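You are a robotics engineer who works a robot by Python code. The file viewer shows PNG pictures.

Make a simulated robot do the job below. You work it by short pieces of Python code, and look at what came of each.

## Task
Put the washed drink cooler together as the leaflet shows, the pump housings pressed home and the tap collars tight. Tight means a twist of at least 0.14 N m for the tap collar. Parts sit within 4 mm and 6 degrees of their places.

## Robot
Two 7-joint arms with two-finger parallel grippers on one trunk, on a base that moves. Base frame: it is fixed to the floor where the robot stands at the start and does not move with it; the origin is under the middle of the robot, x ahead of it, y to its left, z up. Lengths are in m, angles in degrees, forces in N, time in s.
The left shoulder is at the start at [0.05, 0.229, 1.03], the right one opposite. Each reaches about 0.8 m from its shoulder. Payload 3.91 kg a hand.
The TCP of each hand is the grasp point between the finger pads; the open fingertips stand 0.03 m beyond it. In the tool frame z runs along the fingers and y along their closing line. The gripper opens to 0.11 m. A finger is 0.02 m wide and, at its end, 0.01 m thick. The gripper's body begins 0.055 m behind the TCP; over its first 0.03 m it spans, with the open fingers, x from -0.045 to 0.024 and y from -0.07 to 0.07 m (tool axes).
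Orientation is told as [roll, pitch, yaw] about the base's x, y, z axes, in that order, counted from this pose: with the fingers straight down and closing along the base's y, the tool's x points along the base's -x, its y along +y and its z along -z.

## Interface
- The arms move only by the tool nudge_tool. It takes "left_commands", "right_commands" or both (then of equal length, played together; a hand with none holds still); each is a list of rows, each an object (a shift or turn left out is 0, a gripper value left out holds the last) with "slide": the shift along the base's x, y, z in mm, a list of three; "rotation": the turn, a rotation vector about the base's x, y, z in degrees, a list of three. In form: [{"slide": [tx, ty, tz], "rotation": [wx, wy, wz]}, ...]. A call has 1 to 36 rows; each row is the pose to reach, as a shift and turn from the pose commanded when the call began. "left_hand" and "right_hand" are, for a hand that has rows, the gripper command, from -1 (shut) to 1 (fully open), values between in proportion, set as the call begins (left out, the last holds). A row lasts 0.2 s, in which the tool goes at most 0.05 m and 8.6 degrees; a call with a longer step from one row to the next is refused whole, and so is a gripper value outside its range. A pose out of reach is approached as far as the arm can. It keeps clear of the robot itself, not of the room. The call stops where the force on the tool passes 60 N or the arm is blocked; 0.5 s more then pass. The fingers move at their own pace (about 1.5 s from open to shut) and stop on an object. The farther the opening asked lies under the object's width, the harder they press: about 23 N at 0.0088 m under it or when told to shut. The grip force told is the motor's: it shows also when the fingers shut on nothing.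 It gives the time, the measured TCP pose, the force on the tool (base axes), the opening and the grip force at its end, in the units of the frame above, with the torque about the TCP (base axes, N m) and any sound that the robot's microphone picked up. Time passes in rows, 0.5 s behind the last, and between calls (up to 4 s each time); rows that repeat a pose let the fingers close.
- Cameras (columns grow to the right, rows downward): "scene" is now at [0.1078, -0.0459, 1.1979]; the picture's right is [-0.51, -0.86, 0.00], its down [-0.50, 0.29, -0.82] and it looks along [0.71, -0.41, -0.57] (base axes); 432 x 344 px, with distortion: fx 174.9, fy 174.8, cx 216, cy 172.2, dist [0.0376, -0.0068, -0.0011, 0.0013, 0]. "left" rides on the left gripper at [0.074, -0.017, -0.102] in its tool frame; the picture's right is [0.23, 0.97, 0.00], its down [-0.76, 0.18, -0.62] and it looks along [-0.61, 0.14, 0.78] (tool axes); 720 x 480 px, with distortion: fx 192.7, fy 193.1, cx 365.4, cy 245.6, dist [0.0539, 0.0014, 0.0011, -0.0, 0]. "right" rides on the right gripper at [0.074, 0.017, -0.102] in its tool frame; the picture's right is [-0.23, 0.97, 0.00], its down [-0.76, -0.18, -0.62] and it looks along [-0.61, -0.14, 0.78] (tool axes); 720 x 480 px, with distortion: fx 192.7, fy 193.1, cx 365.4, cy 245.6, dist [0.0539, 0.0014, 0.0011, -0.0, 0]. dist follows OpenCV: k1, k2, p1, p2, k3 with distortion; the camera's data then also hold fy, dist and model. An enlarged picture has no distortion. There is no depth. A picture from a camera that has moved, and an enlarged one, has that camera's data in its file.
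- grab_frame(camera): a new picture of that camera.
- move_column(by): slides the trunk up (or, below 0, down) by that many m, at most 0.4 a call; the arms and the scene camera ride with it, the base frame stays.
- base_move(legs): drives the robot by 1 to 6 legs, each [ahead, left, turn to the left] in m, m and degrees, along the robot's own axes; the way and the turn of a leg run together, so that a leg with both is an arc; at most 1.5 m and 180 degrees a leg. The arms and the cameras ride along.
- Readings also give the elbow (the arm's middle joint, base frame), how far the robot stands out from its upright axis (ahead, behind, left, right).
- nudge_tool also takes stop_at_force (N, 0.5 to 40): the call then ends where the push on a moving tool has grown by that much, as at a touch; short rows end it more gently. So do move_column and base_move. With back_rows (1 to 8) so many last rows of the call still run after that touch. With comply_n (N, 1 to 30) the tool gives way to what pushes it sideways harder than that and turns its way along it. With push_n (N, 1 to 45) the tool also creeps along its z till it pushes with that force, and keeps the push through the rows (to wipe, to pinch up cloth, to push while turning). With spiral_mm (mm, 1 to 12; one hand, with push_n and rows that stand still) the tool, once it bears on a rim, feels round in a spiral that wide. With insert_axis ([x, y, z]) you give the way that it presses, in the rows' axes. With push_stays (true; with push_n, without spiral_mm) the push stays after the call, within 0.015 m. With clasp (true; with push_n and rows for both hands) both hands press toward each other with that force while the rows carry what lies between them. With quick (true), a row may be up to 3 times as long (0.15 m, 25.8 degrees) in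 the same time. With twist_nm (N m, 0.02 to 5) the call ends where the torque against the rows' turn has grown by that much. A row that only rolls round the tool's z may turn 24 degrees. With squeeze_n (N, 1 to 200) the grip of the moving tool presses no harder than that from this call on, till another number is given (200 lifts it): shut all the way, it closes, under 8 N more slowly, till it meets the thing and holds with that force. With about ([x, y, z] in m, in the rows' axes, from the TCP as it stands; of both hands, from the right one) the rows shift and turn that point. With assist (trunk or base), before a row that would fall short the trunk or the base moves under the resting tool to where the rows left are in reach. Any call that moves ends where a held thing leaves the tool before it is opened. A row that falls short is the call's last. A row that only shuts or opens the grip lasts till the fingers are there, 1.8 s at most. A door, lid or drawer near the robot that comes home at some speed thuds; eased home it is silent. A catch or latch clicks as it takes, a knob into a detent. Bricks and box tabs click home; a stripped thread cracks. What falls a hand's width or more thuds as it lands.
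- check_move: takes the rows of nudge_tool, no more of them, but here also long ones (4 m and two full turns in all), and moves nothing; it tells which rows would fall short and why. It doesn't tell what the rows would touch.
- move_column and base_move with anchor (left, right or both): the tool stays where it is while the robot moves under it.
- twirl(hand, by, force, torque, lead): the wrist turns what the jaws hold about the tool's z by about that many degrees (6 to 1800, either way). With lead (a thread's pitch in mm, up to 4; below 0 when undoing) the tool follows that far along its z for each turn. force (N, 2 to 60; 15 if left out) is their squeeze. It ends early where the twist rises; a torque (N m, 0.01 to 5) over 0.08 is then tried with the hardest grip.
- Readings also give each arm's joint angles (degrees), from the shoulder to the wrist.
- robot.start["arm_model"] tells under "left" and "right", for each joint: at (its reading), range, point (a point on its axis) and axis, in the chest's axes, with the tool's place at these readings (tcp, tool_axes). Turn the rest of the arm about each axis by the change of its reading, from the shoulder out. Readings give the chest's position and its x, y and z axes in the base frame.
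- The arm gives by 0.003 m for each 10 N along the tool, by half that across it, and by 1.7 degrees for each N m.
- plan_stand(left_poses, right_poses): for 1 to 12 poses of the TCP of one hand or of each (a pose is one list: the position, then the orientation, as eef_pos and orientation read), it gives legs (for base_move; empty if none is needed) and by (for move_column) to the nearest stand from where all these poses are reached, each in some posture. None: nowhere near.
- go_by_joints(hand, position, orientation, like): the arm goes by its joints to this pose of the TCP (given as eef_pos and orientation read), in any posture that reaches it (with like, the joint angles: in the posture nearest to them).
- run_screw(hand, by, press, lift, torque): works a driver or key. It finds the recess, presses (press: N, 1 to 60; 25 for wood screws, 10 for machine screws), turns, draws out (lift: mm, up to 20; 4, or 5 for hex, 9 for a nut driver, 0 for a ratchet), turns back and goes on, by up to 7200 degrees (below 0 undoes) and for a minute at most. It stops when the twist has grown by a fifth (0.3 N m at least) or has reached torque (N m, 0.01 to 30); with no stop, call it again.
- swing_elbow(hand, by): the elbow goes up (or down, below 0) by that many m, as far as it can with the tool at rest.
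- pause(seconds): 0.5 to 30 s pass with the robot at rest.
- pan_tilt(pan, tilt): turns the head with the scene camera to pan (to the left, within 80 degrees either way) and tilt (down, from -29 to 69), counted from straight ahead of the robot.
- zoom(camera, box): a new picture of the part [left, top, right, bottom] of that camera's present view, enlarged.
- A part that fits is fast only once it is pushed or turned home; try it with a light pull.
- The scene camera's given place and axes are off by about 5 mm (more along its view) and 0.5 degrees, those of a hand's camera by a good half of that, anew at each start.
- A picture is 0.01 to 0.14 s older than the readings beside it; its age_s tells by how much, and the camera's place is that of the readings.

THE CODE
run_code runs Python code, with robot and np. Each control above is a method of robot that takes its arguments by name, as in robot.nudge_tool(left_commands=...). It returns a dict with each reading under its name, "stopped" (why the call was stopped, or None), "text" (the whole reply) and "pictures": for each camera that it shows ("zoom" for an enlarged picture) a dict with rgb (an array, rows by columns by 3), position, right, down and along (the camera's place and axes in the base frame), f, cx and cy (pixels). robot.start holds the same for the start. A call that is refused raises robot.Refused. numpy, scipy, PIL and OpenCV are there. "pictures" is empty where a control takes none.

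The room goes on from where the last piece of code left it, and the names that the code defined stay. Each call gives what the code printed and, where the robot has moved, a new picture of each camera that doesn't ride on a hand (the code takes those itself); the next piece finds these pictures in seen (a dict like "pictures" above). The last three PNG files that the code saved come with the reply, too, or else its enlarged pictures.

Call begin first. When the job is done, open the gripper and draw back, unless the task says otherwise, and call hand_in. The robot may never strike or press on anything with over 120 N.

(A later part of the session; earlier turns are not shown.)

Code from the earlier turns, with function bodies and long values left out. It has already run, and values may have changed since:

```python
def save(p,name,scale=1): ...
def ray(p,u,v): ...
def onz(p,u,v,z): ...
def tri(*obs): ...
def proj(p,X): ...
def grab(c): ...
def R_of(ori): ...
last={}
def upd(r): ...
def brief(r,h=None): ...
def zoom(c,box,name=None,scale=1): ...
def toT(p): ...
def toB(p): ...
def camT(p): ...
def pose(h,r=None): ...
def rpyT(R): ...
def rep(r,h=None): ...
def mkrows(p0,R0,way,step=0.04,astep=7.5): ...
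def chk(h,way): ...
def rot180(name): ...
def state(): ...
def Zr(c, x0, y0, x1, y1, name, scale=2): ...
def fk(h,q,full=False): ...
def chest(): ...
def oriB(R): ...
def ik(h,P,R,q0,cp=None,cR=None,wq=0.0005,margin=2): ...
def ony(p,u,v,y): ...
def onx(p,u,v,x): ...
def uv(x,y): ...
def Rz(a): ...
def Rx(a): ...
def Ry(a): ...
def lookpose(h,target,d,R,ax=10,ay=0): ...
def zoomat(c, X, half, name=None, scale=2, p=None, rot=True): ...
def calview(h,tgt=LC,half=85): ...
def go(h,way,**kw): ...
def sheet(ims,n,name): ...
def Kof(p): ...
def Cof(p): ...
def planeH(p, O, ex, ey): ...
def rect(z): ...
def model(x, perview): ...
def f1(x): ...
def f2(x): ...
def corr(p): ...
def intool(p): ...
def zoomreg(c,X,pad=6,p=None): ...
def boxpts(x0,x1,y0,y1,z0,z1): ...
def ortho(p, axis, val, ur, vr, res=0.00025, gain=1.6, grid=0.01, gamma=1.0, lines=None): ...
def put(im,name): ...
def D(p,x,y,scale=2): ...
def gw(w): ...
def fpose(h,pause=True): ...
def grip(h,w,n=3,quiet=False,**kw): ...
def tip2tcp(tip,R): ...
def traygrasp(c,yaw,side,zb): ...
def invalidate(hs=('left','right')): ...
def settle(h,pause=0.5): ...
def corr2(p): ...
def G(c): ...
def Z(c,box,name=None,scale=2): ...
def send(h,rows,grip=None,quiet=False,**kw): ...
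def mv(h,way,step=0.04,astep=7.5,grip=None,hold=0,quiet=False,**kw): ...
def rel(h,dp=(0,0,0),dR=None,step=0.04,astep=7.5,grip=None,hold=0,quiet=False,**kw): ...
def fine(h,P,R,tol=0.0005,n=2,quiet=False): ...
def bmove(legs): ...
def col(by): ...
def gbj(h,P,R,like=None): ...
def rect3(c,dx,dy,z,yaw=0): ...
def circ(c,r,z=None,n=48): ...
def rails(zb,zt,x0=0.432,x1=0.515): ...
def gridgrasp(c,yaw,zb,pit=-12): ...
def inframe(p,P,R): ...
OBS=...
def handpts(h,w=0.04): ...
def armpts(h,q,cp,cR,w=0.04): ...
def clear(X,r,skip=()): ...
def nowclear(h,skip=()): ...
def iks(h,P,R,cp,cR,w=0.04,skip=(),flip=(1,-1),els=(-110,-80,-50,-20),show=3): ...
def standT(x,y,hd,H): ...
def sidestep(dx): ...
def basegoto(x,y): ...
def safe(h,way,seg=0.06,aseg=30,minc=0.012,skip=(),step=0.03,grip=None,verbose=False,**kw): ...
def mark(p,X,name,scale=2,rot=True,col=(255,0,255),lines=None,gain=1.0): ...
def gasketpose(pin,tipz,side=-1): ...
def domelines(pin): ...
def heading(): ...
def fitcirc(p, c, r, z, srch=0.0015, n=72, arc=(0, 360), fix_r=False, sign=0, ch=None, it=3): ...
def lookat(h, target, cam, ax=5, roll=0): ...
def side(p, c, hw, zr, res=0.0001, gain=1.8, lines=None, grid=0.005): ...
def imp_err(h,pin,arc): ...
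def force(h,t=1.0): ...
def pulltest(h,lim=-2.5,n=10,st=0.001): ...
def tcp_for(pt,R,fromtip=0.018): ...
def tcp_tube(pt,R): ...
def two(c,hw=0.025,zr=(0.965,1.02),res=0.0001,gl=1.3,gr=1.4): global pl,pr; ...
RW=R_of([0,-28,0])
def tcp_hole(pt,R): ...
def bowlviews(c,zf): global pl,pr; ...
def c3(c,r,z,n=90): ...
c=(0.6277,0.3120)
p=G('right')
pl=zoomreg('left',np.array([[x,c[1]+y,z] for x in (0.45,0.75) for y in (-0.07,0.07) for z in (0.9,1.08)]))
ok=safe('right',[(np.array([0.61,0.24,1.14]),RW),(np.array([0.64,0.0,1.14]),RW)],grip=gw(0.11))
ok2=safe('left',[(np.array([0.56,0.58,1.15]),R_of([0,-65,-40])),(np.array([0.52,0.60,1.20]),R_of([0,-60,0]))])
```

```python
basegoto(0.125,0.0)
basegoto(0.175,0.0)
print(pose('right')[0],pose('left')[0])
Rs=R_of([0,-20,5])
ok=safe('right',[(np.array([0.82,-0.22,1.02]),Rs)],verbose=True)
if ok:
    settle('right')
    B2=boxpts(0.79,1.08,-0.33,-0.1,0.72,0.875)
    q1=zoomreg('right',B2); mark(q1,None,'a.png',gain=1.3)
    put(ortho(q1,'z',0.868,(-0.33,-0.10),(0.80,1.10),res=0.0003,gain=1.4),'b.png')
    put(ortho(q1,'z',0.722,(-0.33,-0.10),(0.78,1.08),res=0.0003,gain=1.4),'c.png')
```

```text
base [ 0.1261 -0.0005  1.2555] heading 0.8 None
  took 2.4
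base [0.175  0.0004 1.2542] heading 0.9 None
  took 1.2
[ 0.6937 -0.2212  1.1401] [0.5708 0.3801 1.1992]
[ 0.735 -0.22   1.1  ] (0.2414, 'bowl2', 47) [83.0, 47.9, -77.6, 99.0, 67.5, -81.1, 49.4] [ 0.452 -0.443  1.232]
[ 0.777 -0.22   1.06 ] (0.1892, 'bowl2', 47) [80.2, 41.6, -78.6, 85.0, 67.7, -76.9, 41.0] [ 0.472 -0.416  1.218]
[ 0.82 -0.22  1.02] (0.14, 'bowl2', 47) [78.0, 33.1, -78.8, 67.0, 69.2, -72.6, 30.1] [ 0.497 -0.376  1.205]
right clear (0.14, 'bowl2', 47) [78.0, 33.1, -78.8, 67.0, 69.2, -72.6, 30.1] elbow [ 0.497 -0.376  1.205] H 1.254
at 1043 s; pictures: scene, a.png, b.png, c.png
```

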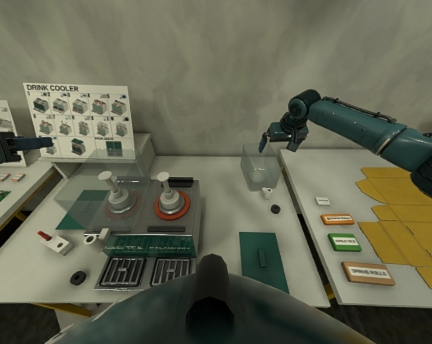

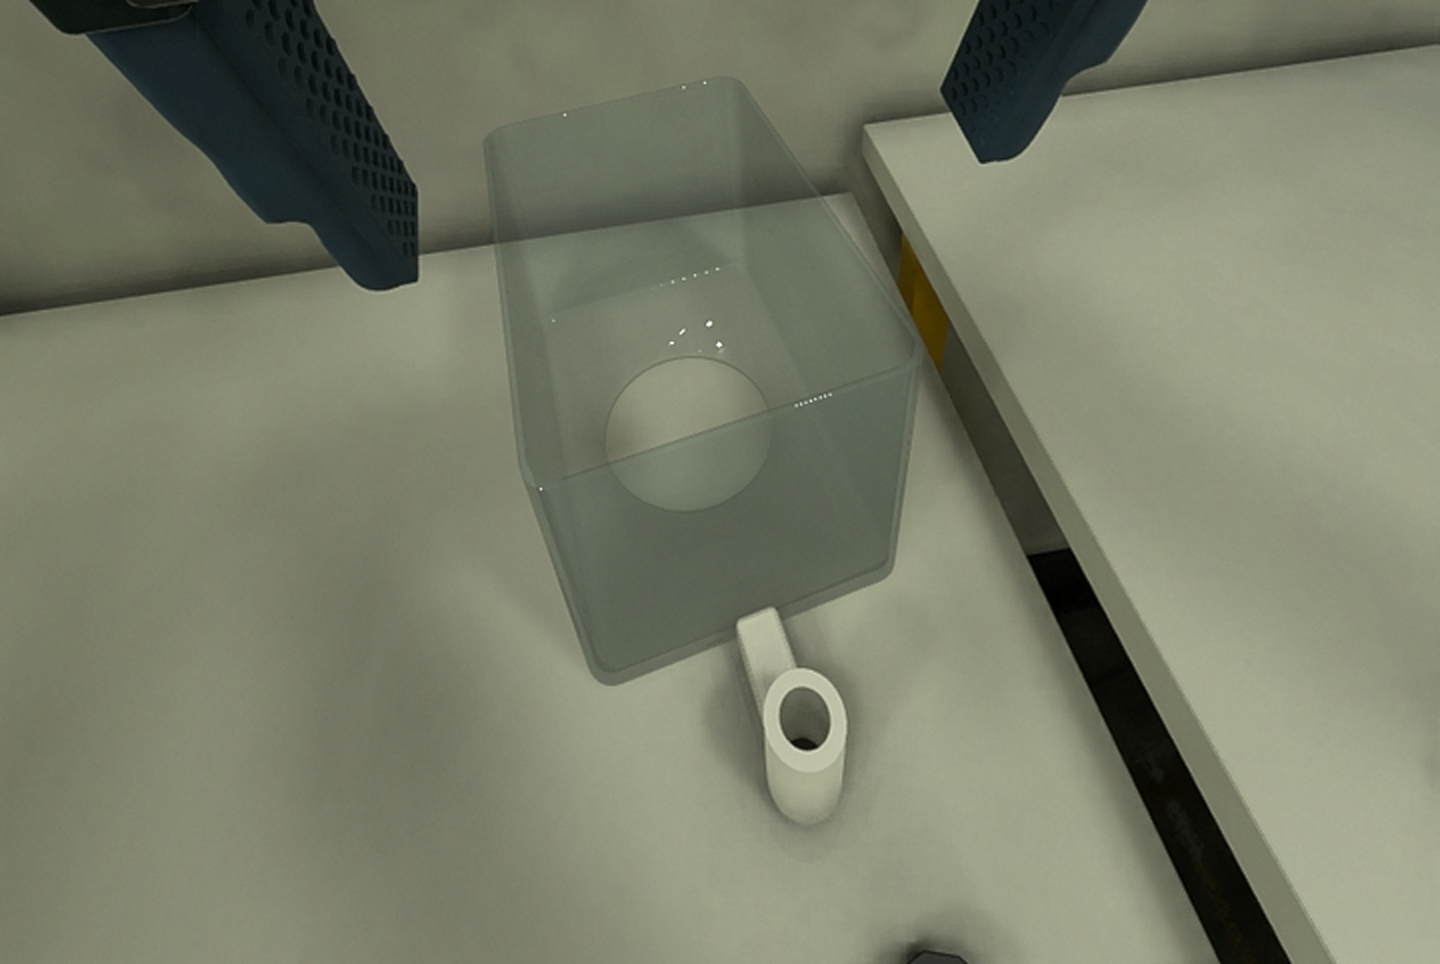

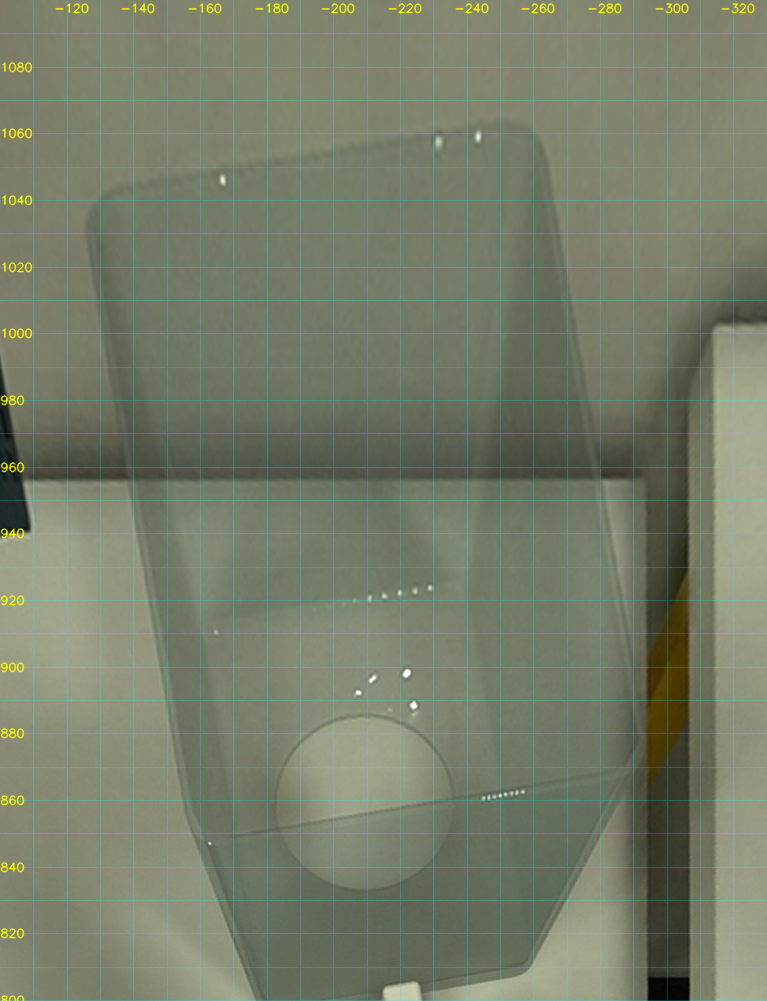

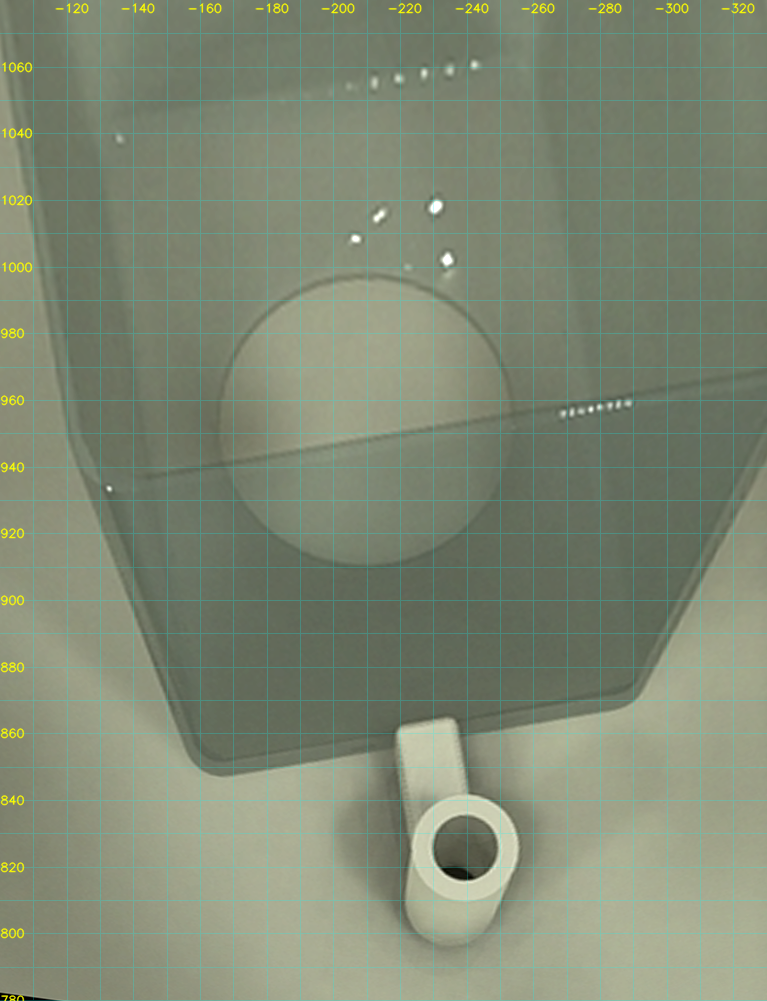

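```python
ok=safe('left',[(np.array([0.55,0.57,1.22]),R_of([0,-60,15]))])
ok=safe('right',[(np.array([0.80,-0.28,1.10]),R_of([0,-38,10]))],grip=gw(0.04))
basegoto(0.215,0.0)
print(nowclear('left'),nowclear('right'))
r=col(-0.12)
print(chest()[0],pose('right')[0],pose('left')[0], last['stands out'])
```

```text
left clear (0.1972, 'bowlL', 1) [-40.6, 61.8, 70.7, 118.0, 66.8, -64.1, 14.5] elbow [0.136 0.511 1.154] H 1.256
right clear (0.218, 'bowl2', 47) [78.6, 52.4, -75.0, 88.4, 65.4, -62.0, 29.3] elbow [ 0.432 -0.459  1.22 ] H 1.256
base [0.2147 0.0001 1.2562] heading 0.9 None
  took 1.1
(0.1831, 'bowlL', 43) (0.2147, 'bowl2', 47)
chest [0.2126 0.0004 1.1357] None
[0.2126 0.0004 1.1357] [ 0.8415 -0.2808  0.9806] [0.5905 0.572  1.0974] [0.654, 0.295, 0.61, 0.53]
at 1053 s; pictures: scene
```

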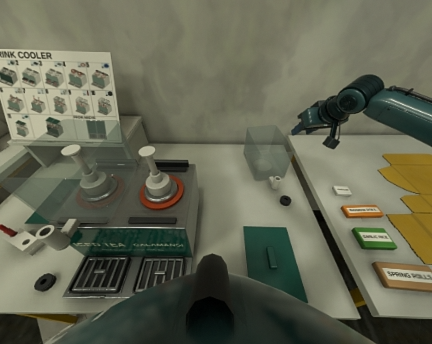

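```python
RW2=R_of([0,-36,10]); c2=np.array([0.954,-0.2095,0.0])
Pg=c2+Rz(10)@np.array([-0.015,-0.0685,0.851]); print(Pg)
Ph=Pg+[0,0,0.06]
ok=safe('right',[(Ph,RW2)],verbose=True)
if ok:
    settle('right'); fine('right',Ph,RW2)
    p=G('right')
    rim=np.array([c2+Rz(10)@np.array([x,y,0.868]) for x,y in [(-.1,-.07),(.1,-.07),(.1,.07),(-.1,.07),(-.1,-.07)]])
    mark(p,None,'a.png',gain=1.1,lines=[rim])
    put(ortho(p,'z',0.868,(-0.33,-0.10),(0.82,1.08),res=0.0003,gain=1.3,lines=[rim]),'b.png')
    print(fitcirc(p,c2[:2],0.044,0.722,srch=0.003,arc=(-100,100)))
```

```text
[ 0.9511 -0.2796  0.851 ]
[ 0.878 -0.28   0.956] (0.0733, 'bowl2', 47) [77.8, 45.7, -75.3, 76.1, 66.4, -58.8, 23.6] [ 0.499 -0.433  1.089]
[ 0.915 -0.28   0.933] (0.0499, 'bowl2', 50) [77.1, 37.8, -75.0, 61.9, 67.9, -56.1, 16.4] [ 0.524 -0.399  1.083]
[ 0.951 -0.28   0.911] (0.0274, 'bowl2', 50) [76.9, 28.0, -73.3, 42.8, 71.3, -52.6, 5.2] [ 0.545 -0.353  1.076]
right clear (0.0274, 'bowl2', 50) [76.9, 28.0, -73.3, 42.8, 71.3, -52.6, 5.2] elbow [ 0.545 -0.353  1.076] H 1.136
right at [ 0.9511 -0.2797  0.9109] [ -0.2 -36.2  10.1] err mm [-0.   0.1  0.1]
(array([ 0.9524, -0.2114]), np.float64(0.043309400166810876), 0.18047447019815904)
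at 1059 s; pictures: scene, a.png, b.png
```

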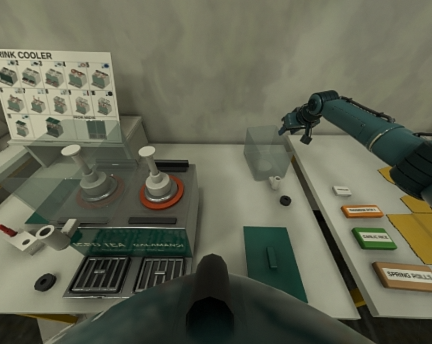

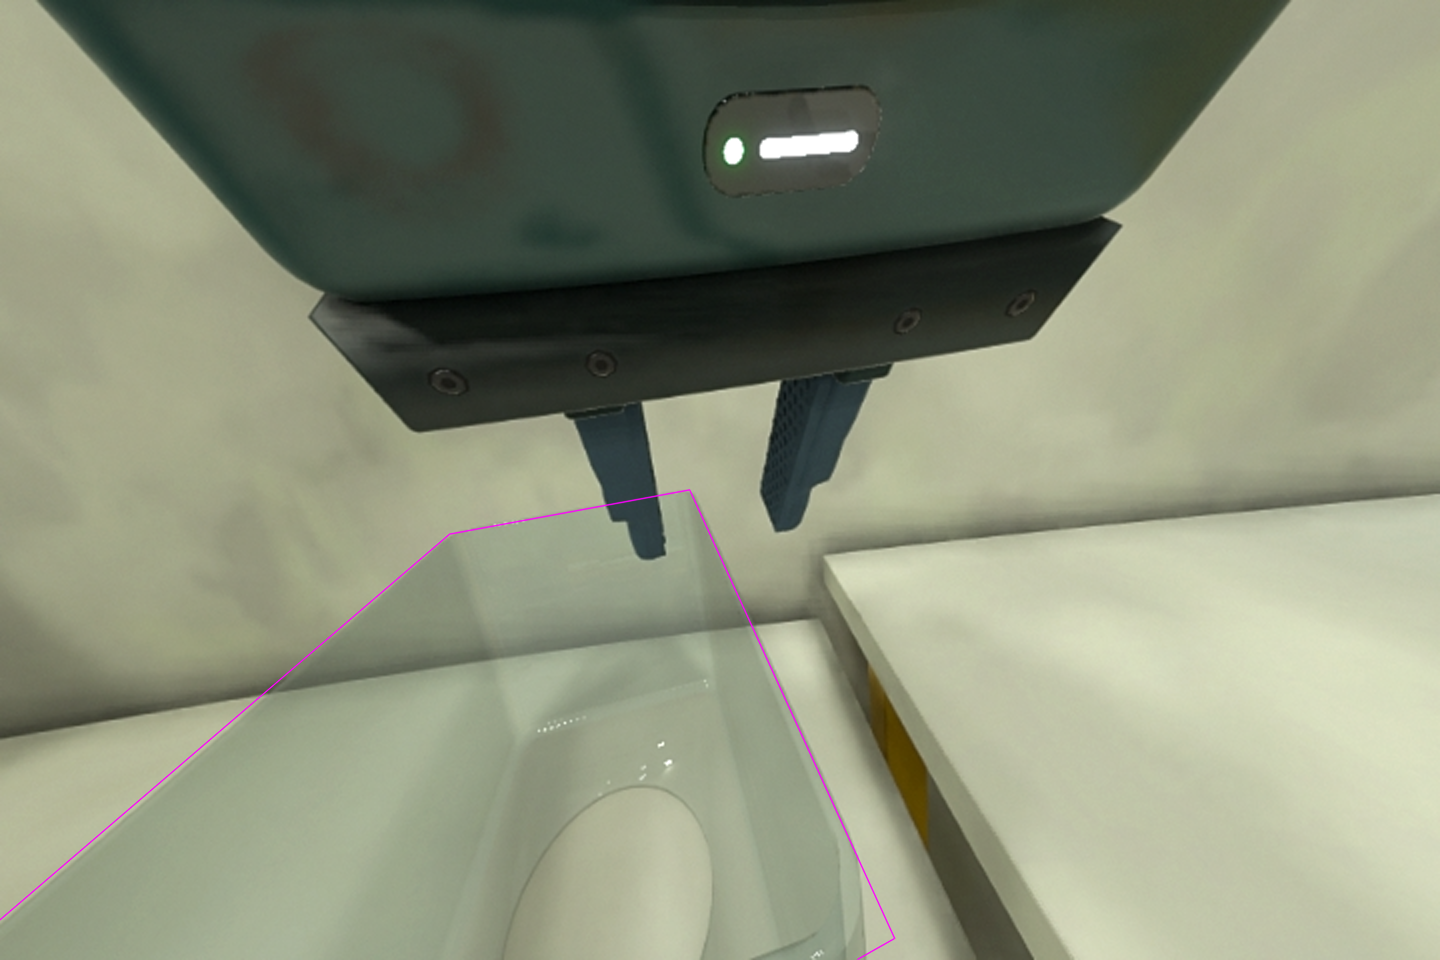

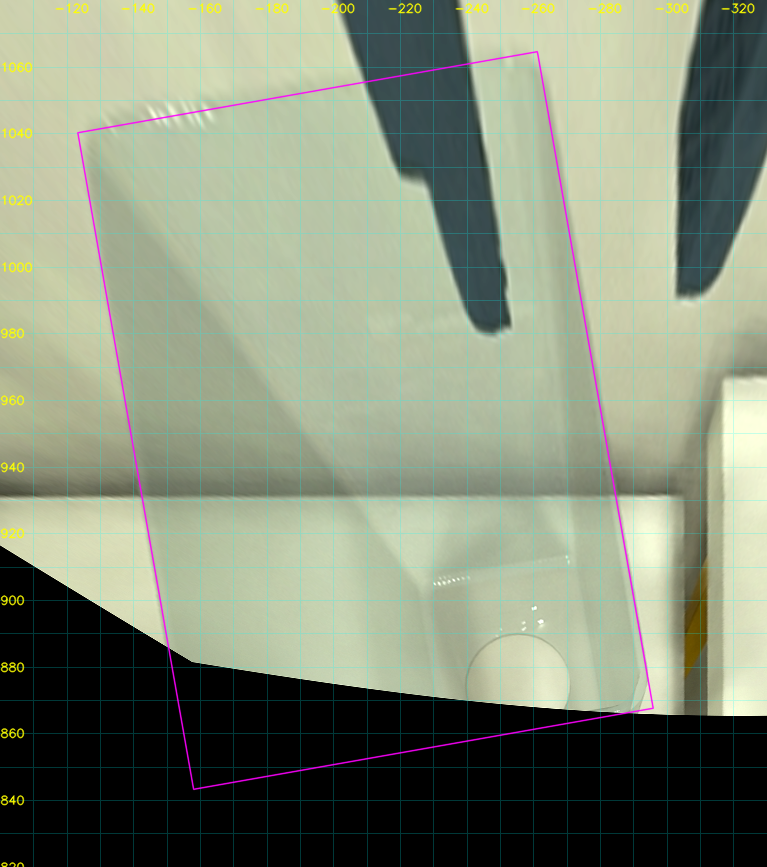

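```python
Pg=Pg+np.array([0,-0.0003,0])
ok=safe('right',[(Pg,RW2)],skip=('bowl2',),step=0.008,stop_at_force=4)
settle('right'); fine('right',Pg,RW2)
grip('right',0.008,n=3,quiet=True); r=grip('right',0,n=3)
Pc,Rc=pose('right')
pg0=G('right'); cc=fitcirc(pg0,c2[:2],0.044,0.7225,srch=0.003); print(cc)
holeT=Rc.T@(np.array([cc[0][0],cc[0][1],0.720])-Pc); print(holeT)
mv('right',(Pg+[0,0,0.015],RW2),step=0.003,hold=2)
print(force('right',1.0))
pg1=G('right')
mark(pg0,None,'a.png',gain=1.1); mark(pg1,None,'b.png',gain=1.1)
```

```text
right clear (0.0402, 'rtable', 47) [71.6, 24.7, -71.6, 35.8, 71.8, -46.7, 0.6] elbow [ 0.548 -0.336  1.049] H 1.136
right at [ 0.9511 -0.2799  0.8512] [ -0.3 -36.1  10. ] err mm [ 0.1  0.  -0.2]
right T [ 0.9516 -0.2796  0.8504] rpy [  0.  -36.3  10.3] F [ 0.8 -0.3  0.7] M [-0.04  0.01  0.02] w 0.0029 g 23.0
   right joints allow a turn about the tool's z of: [170.0, -170.0] | stops so far: 1
(array([ 0.9522, -0.2102]), np.float64(0.04360806475282025), 0.28484359598372966)
[0.0668 0.0681 0.1127]
right T [ 0.9508 -0.2807  0.8657] rpy [  0.2 -35.6  10.4] F [ 0.6  0.2 -3.9] M [-0.29 -0.03  0.  ] w 0.0029 g 22.7
   right joints allow a turn about the tool's z of: [170.0, -170.0] | stops so far: 1
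(array([-0.3749,  0.3309, -4.8   ]), array([-0.2757, -0.0101,  0.01  ]))
at 1070 s; pictures: scene, a.png, b.png
```

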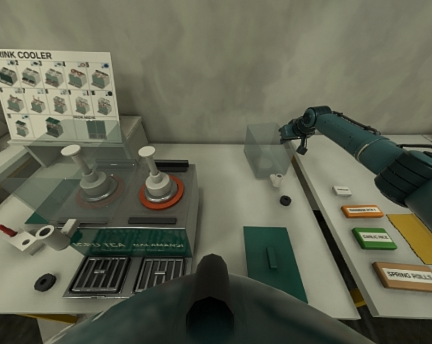

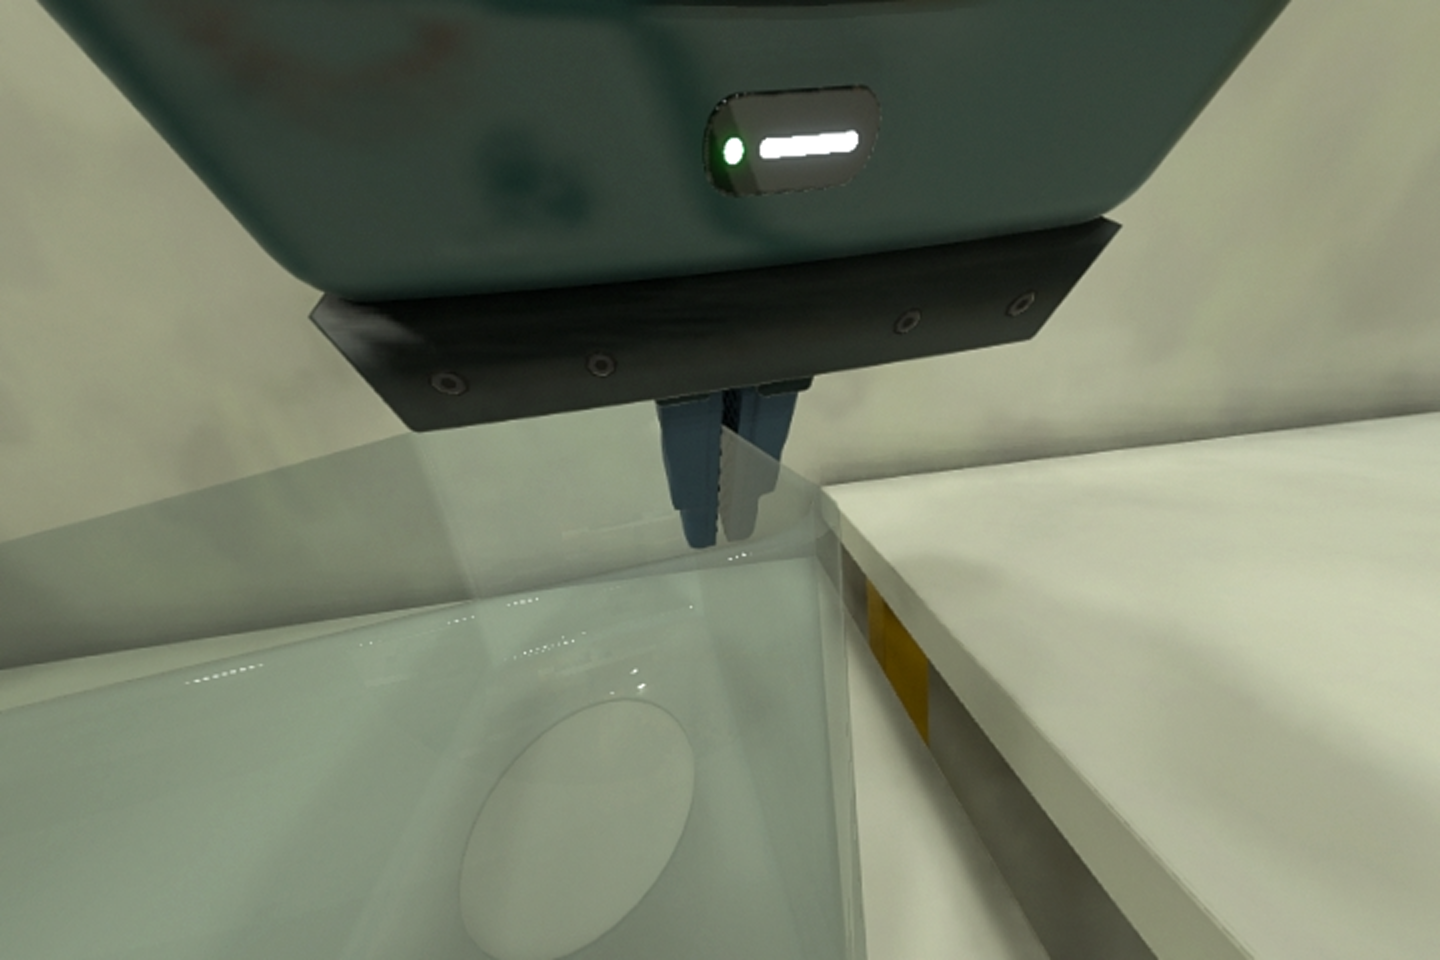

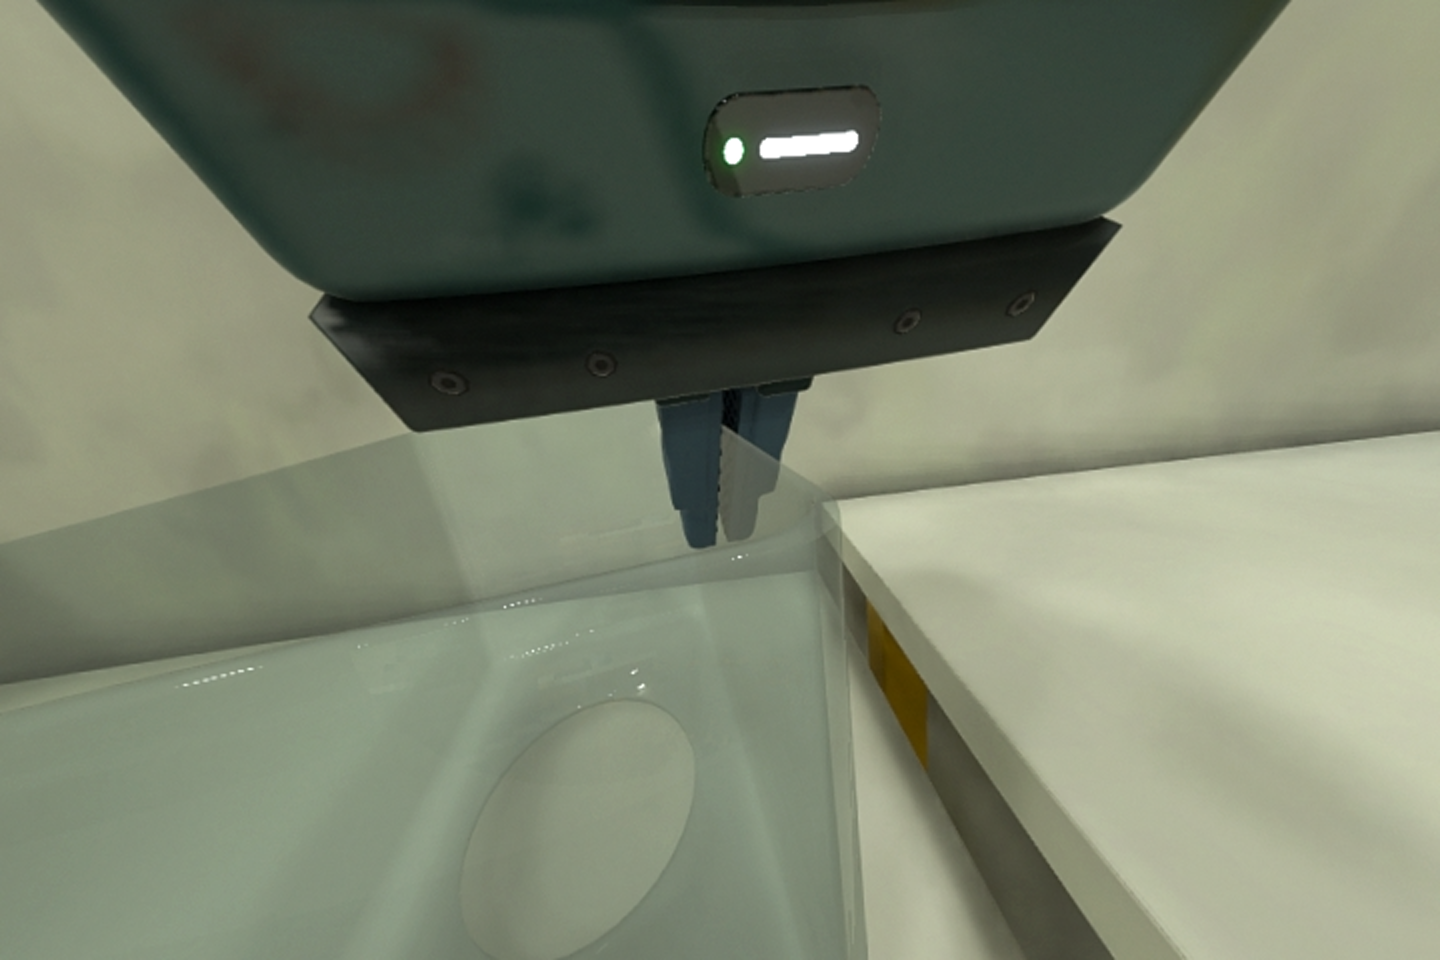

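```python
del OBS['bowl2'], OBS['tap2']
r=col(0.125)
RW3=R_of([0,-36.2,0])
ok=safe('right',[(np.array([0.80,-0.24,1.21]),RW3)],verbose=True,step=0.02)
if ok:
    basegoto(0.125,0.0); basegoto(0.125,0.16)
    print(pose('right')[0],pose('left')[0],force('right',0.5))
    p=G('right'); mark(p,None,'a.png',gain=1.1)
```

```text
chest [0.2144 0.0001 1.2603] None
[ 0.921 -0.272  1.035] (0.188, 'wall', 47) [76.0, 35.3, -76.0, 58.3, 67.5, -54.3, 17.5] [ 0.529 -0.387  1.202]
[ 0.891 -0.264  1.078] (0.2189, 'wall', 47) [78.4, 41.1, -75.3, 72.5, 63.8, -61.3, 28.0] [ 0.513 -0.412  1.216]
[ 0.861 -0.256  1.122] (0.2505, 'wall', 47) [82.7, 45.3, -75.6, 83.3, 63.4, -68.3, 36.3] [ 0.503 -0.429  1.232]
[ 0.83  -0.248  1.166] (0.2813, 'wall', 47) [86.2, 47.7, -73.6, 91.5, 63.9, -76.1, 42.1] [ 0.494 -0.443  1.249]
[ 0.8  -0.24  1.21] (0.3106, 'wall', 50) [90.2, 48.9, -71.8, 97.6, 65.6, -83.6, 47.4] [ 0.491 -0.446  1.272]
right clear (0.3106, 'wall', 50) [90.2, 48.9, -71.8, 97.6, 65.6, -83.6, 47.4] elbow [ 0.491 -0.446  1.272] H 1.264
base [ 0.1291 -0.0006  1.2638] heading 1.0 None
  took 1.6
base [0.1263 0.1613 1.2635] heading 1.0 None
  took 2.2
[ 0.7109 -0.0774  1.2119] [0.4994 0.733  1.2222] (array([ 0.194 , -0.8381, -3.9   ]), array([-0.2907,  0.0031,  0.    ]))
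at 1083 s; pictures: scene, a.png
```

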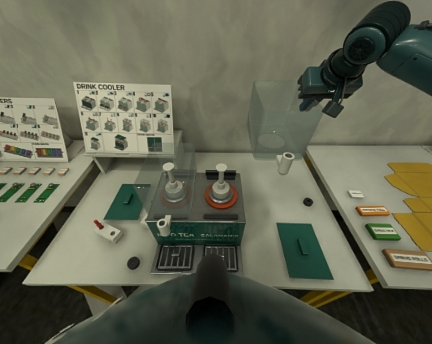

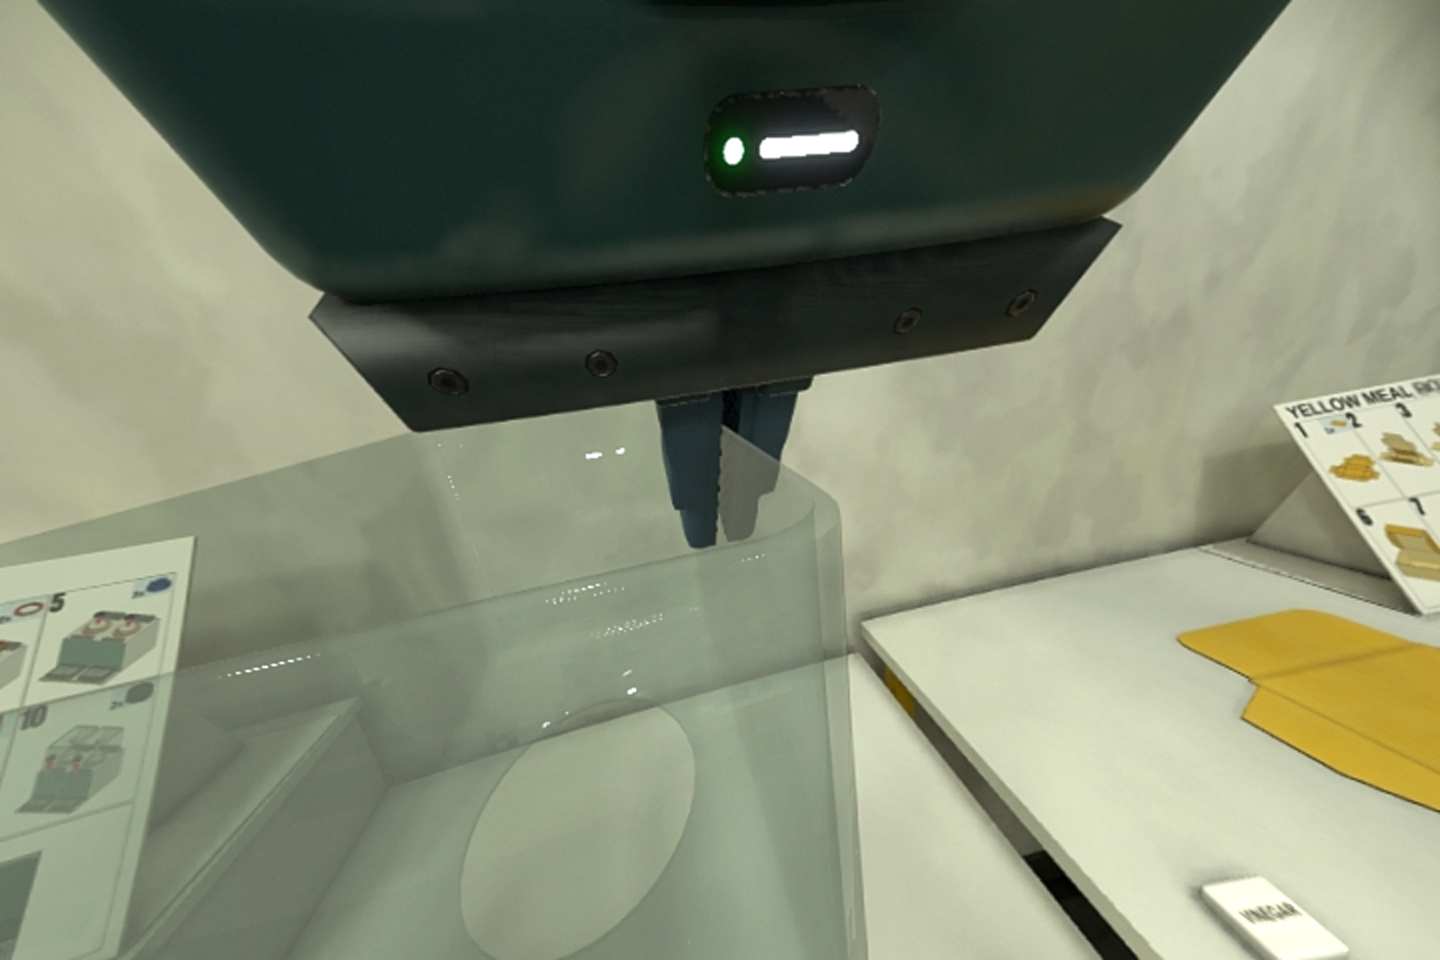

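```python
c=(0.6277,0.1522)
PR=tcp_hole((c[0],c[1],1.080),RW3); print(PR)
ok=safe('right',[(PR,RW3)],verbose=True,step=0.02)
if ok:
    settle('right'); fine('right',PR,RW3)
    p=G('right'); mark(p,None,'a.png',gain=1.1,lines=[c3(c,0.044,1.082),c3(c,0.0175,1.053)])
    print(fitcirc(p,c,0.044,1.0825,srch=0.003), fitcirc(p,c,0.0175,1.053,srch=0.003,arc=(-90,90),fix_r=True))
```

```text
[0.615  0.0841 1.2104]
[ 0.687 -0.037  1.211] (0.2182, 'stubeR', 50) [90.1, 46.4, -71.7, 103.6, 64.1, -87.2, 54.8] [ 0.407 -0.272  1.269]
[0.663 0.004 1.211] (0.1883, 'stubeR', 50) [90.5, 42.2, -71.8, 108.2, 63.0, -91.4, 62.3] [ 0.425 -0.257  1.273]
[0.639 0.044 1.211] (0.1647, 'stubeR', 50) [92.5, 37.1, -74.5, 111.5, 63.2, -94.4, 70.6] [ 0.44  -0.229  1.28 ]
[0.615 0.084 1.21 ] (0.1513, 'stubeR', 50) [93.2, 30.9, -74.7, 113.3, 62.9, -98.5, 77.5] [ 0.457 -0.204  1.287]
right clear (0.1513, 'stubeR', 50) [93.2, 30.9, -74.7, 113.3, 62.9, -98.5, 77.5] elbow [ 0.457 -0.204  1.287] H 1.265
right at [0.6152 0.0844 1.2107] [  0.2 -36.2  -0.1] err mm [-0.1 -0.3 -0.3]
(array([0.6272, 0.1519]), np.float64(0.04289027972544021), 0.3141309639975949) (array([0.6254, 0.1521]), 0.0175, 0.17758280273589938)
at 1091 s; pictures: scene, a.png
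```

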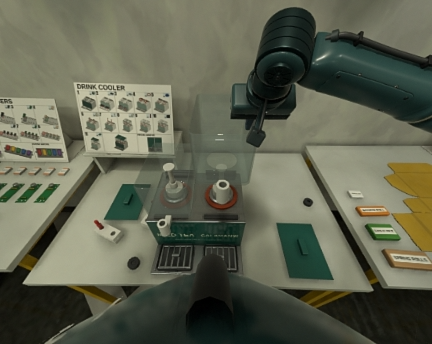

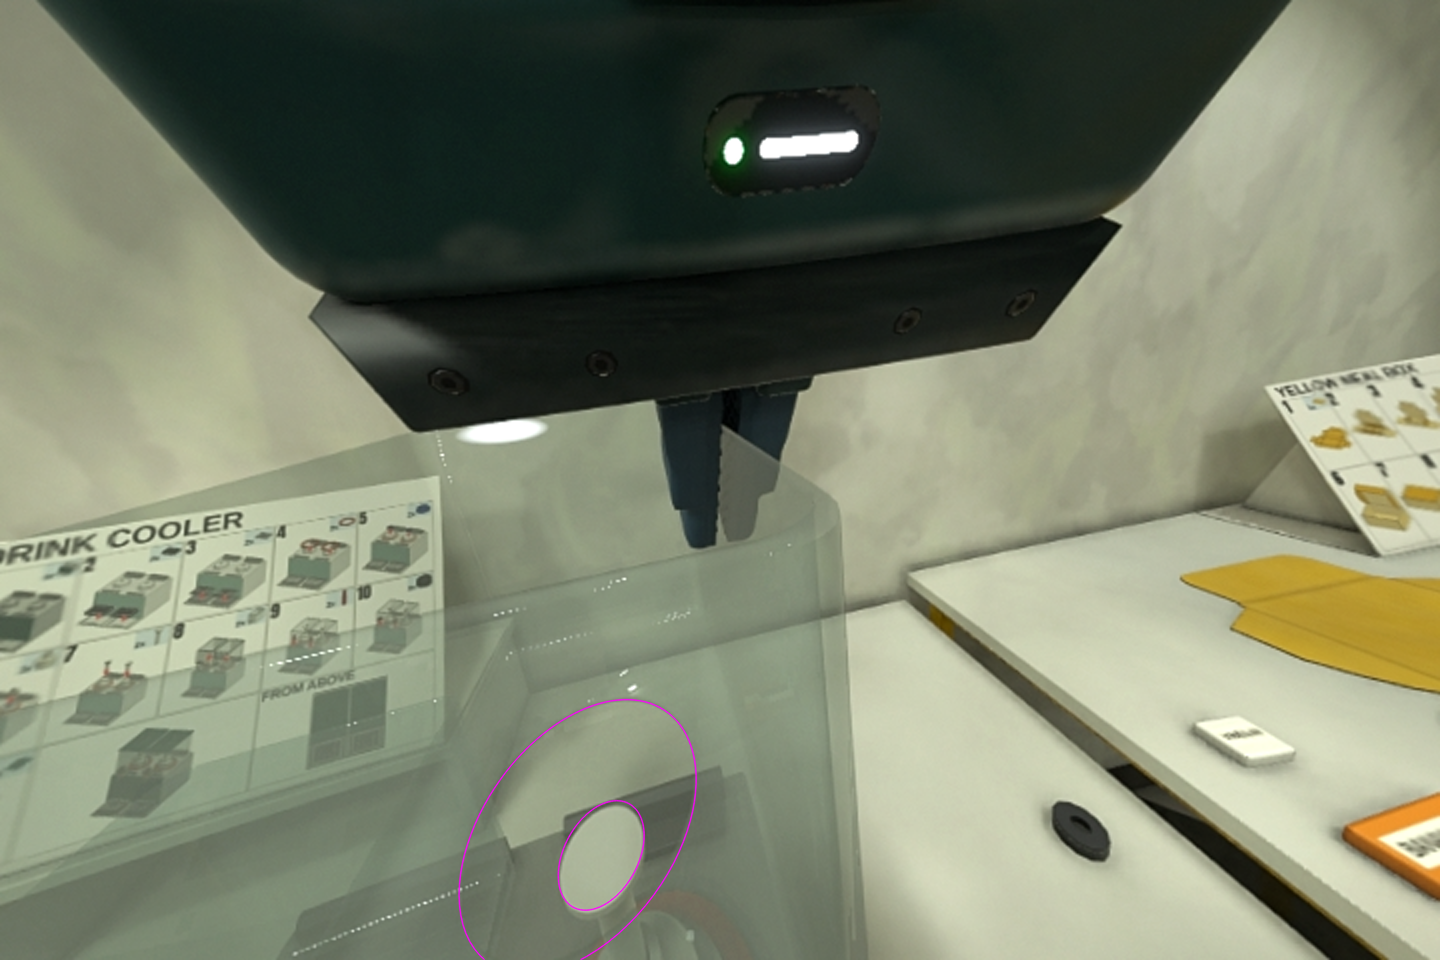

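```python
PR2=tcp_hole((c[0],c[1],0.942),RW3)
mv('right',(PR2,RW3),step=0.006,stop_at_force=3)
settle('right'); fine('right',PR2,RW3)
pr=zoomreg('right',np.array([[c[0]+dx,c[1]+dy,z] for dx in(-0.06,0.06) for dy in (-0.06,0.06) for z in (0.91,0.95)]))
for nm,r,z,arc in [('hole',0.044,0.945,(0,360)),('neck',0.013,0.9835,(90,270)),('gasket',0.0575,0.918,(60,300))]:
    try: print(nm,fitcirc(pr,c,r,z,srch=0.002,arc=arc,fix_r=(nm!='hole')))
    except Exception as e: print(nm,e)
mark(pr,None,'a.png',gain=1.5,lines=[c3(c,0.044,0.945),c3(c,0.013,0.9835),c3(c,0.0575,0.918)])
p=G('right'); put(ortho(p,'z',1.09,(0.05,0.26),(0.5,0.76),res=0.0003,gain=1.3),'b.png')
```

```text
right T [0.6146 0.0828 1.0706] rpy [ -0.5 -36.1   0.2] F [ 0.9 -0.1 -4.8] M [-0.28 -0.02 -0.01] w 0.0029 g 23.3
   right joints allow a turn about the tool's z of: [150.0, -290.0] | stops so far: 1
right at [0.6152 0.0839 1.0722] [  0.2 -36.4  -0.1] err mm [-0.1  0.2  0.3]
hole (array([0.6284, 0.1518]), np.float64(0.04403705892586777), 0.24247847184216342)
neck (array([0.6276, 0.1522]), 0.013, 0.08330583922190318)
gasket (array([0.628 , 0.1511]), 0.0575, 0.002822365443500163)
at 1100 s; pictures: scene, a.png, b.png
```

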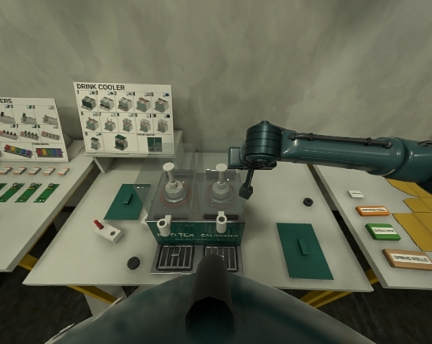

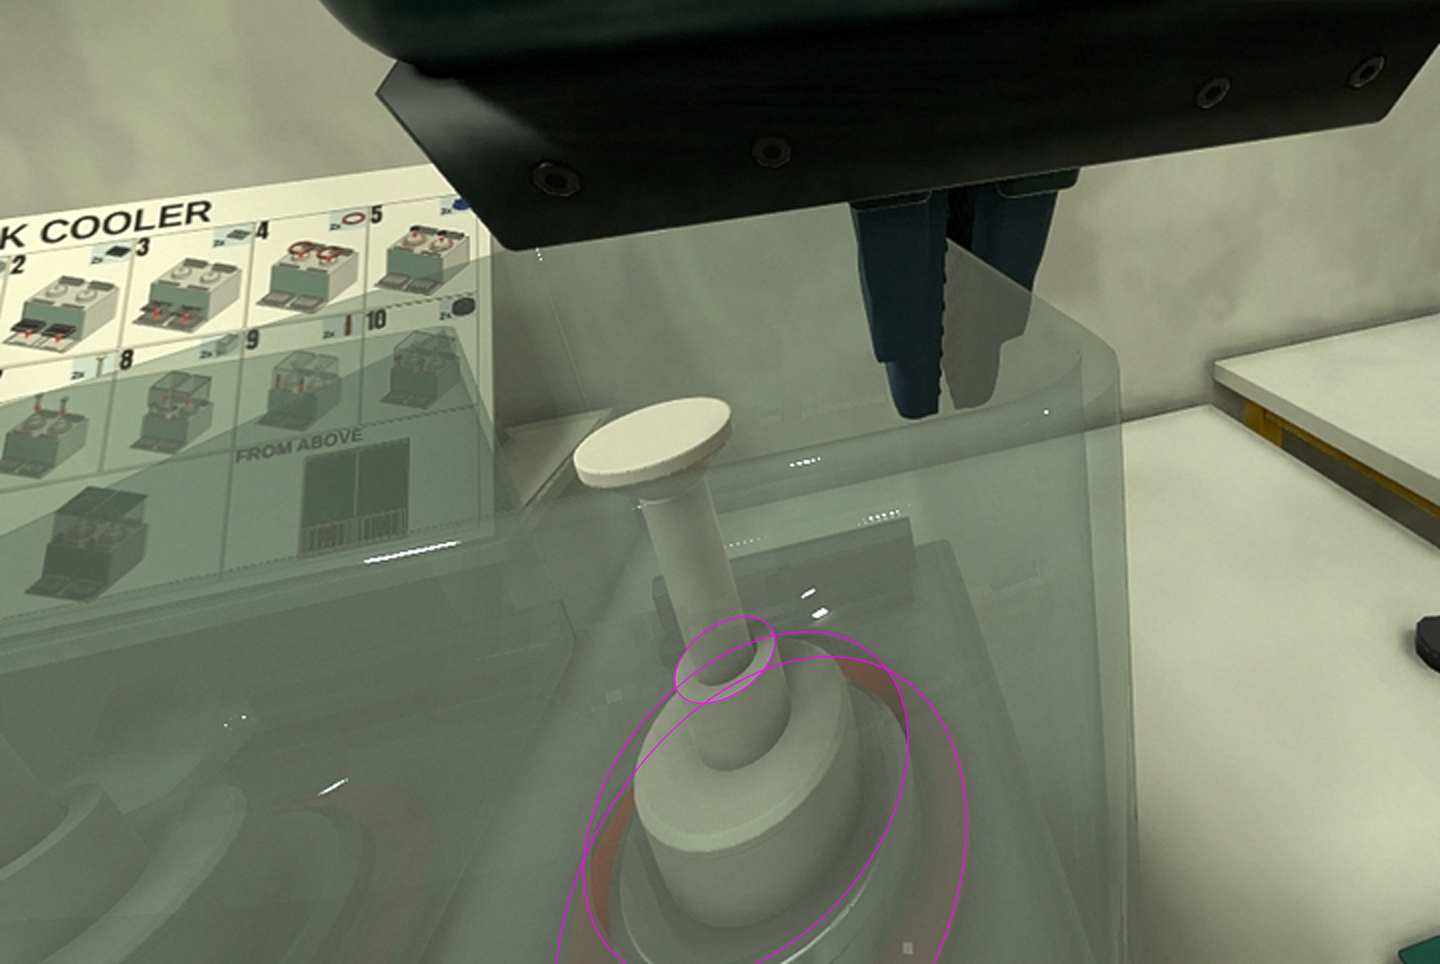

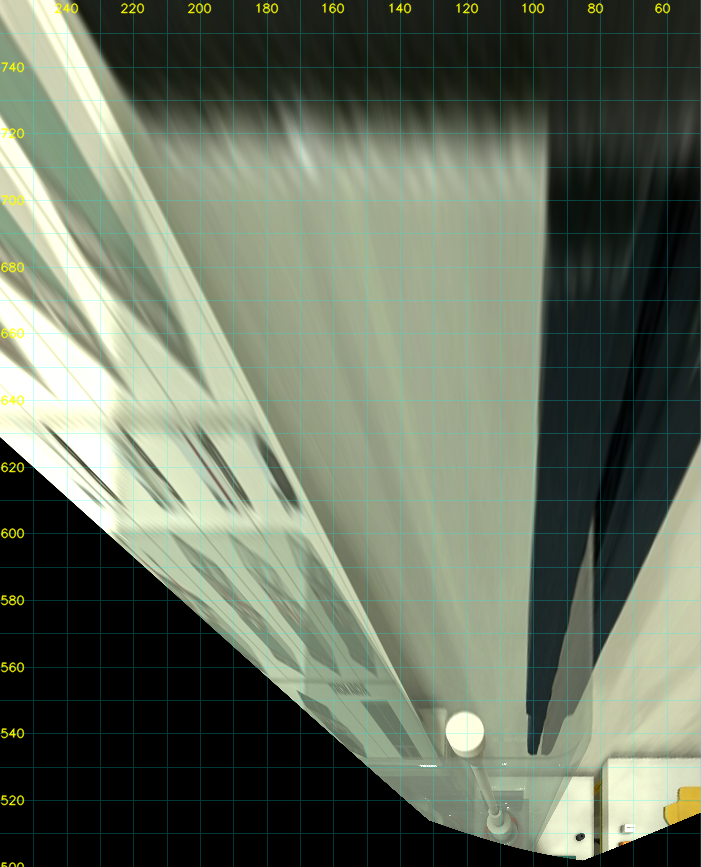

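```python
P5=pose('right')[0]+np.array([-0.0013,0.0003,0])
r=mv('right',[(P5+[0,0,-0.004],RW3),(P5+[0,0,-0.030],RW3)],step=0.0015,stop_at_force=4.5)
settle('right'); print(P5,pose('right')[0], force('right',0.6))
Pc,Rc=pose('right'); print('floor',Pc+Rc@holeT)
```

```text
right T [0.6139 0.0839 1.0483] rpy [  0.3 -36.3  -0.2] F [-0.8 -0.3 -2.7] M [-0.26  0.1   0.01] w 0.0029 g 22.9
STOPPED stopped in row 20 (right hand): the force on the tool changed by as much as was asked; the commanded pose now lies on the row's line, as far along as the tool got
   right joints allow a turn about the tool's z of: [150.0, -290.0] | stops so far: 1 | stopped in row 20 (right hand): the force on the tool changed by as much as was asked; the commanded pose now lies on the row's line, as far along as the tool got
[0.6148 0.0844 1.0709] [0.614  0.0838 1.0483] (array([-0.4587,  0.5382, -2.7   ]), array([-0.2355,  0.1412, -0.03  ]))
floor [0.6273 0.1523 0.9182]
at 1106 s; pictures: scene
```

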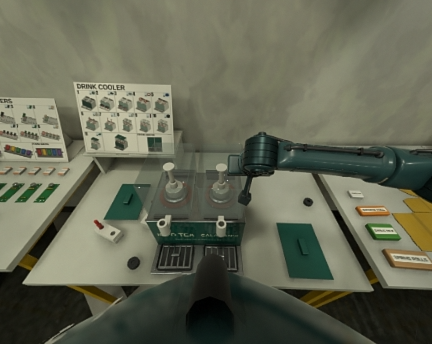

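```python
for i in range(3):
    rel('right',(0,0,-0.0012),step=0.0012,hold=2,quiet=True)
    f,m=force('right',0.6); print(i,f,m,pose('right')[0])
    if f[2]>-0.5: break
grip('right',0.010,n=3); grip('right',0.03,n=2,quiet=True); invalidate(['right']); settle('right')
rel('right',(-0.005,0,0.075),step=0.01,stop_at_force=3)
OBS['bowlR']=(0.527,0.729,0.081,0.223,0.917,1.068); OBS['tapR']=(0.465,0.53,0.138,0.166,0.917,0.975)
Po,Ro=lookat('right',(0.60,0.152,0.98),(0.56,-0.20,0.98)); print(Po,rpyT(Ro))
ok=safe('right',[(np.array([0.61,0.0,1.13]),R_of([0,-45,15])),(np.array([0.60,-0.07,1.08]),R_of([0,-70,55])),(Po,Ro)],verbose=False)
settle('right')
pr=zoomreg('right',boxpts(0.45,0.75,0.08,0.22,0.9,1.08))
put(ortho(pr,'y',0.082,(0.45,0.76),(0.89,1.09),res=0.00025,gain=1.4),'c.png')
put(ortho(pr,'y',0.152,(0.45,0.55),(0.90,1.0),res=0.0001,gain=1.4),'b.png')
```

```text
0 [1.7599 0.1806 1.2   ] [-0.2232  0.1703  0.01  ] [0.6137 0.0833 1.0483]
right T [0.6151 0.0846 1.0479] rpy [  0.5 -36.4  -0.2] F [ 0.4 -0.5  0.1] M [-0.02  0.02  0.04] w 0.0097 g 0.1
   right joints allow a turn about the tool's z of: [150.0, -290.0] | stops so far: 1
right T [0.6098 0.0835 1.1235] rpy [ -0.2 -36.3   0.2] F [0.2 0.6 0.2] M [ 0.01  0.01 -0.01] w 0.0299 g 0.1
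   right joints allow a turn about the tool's z of: [120.0, -280.0] | stops so far: 1
[ 0.5891 -0.0945  1.0448] [ -0.     -85.      83.5169]
right clear (0.1651, 'bowlR', 50) [28.1, 58.8, -38.5, 80.7, 152.1, -71.3, -99.4] elbow [ 0.276 -0.319  1.12 ] H 1.264
at 1122 s; pictures: scene, c.png, b.png
```

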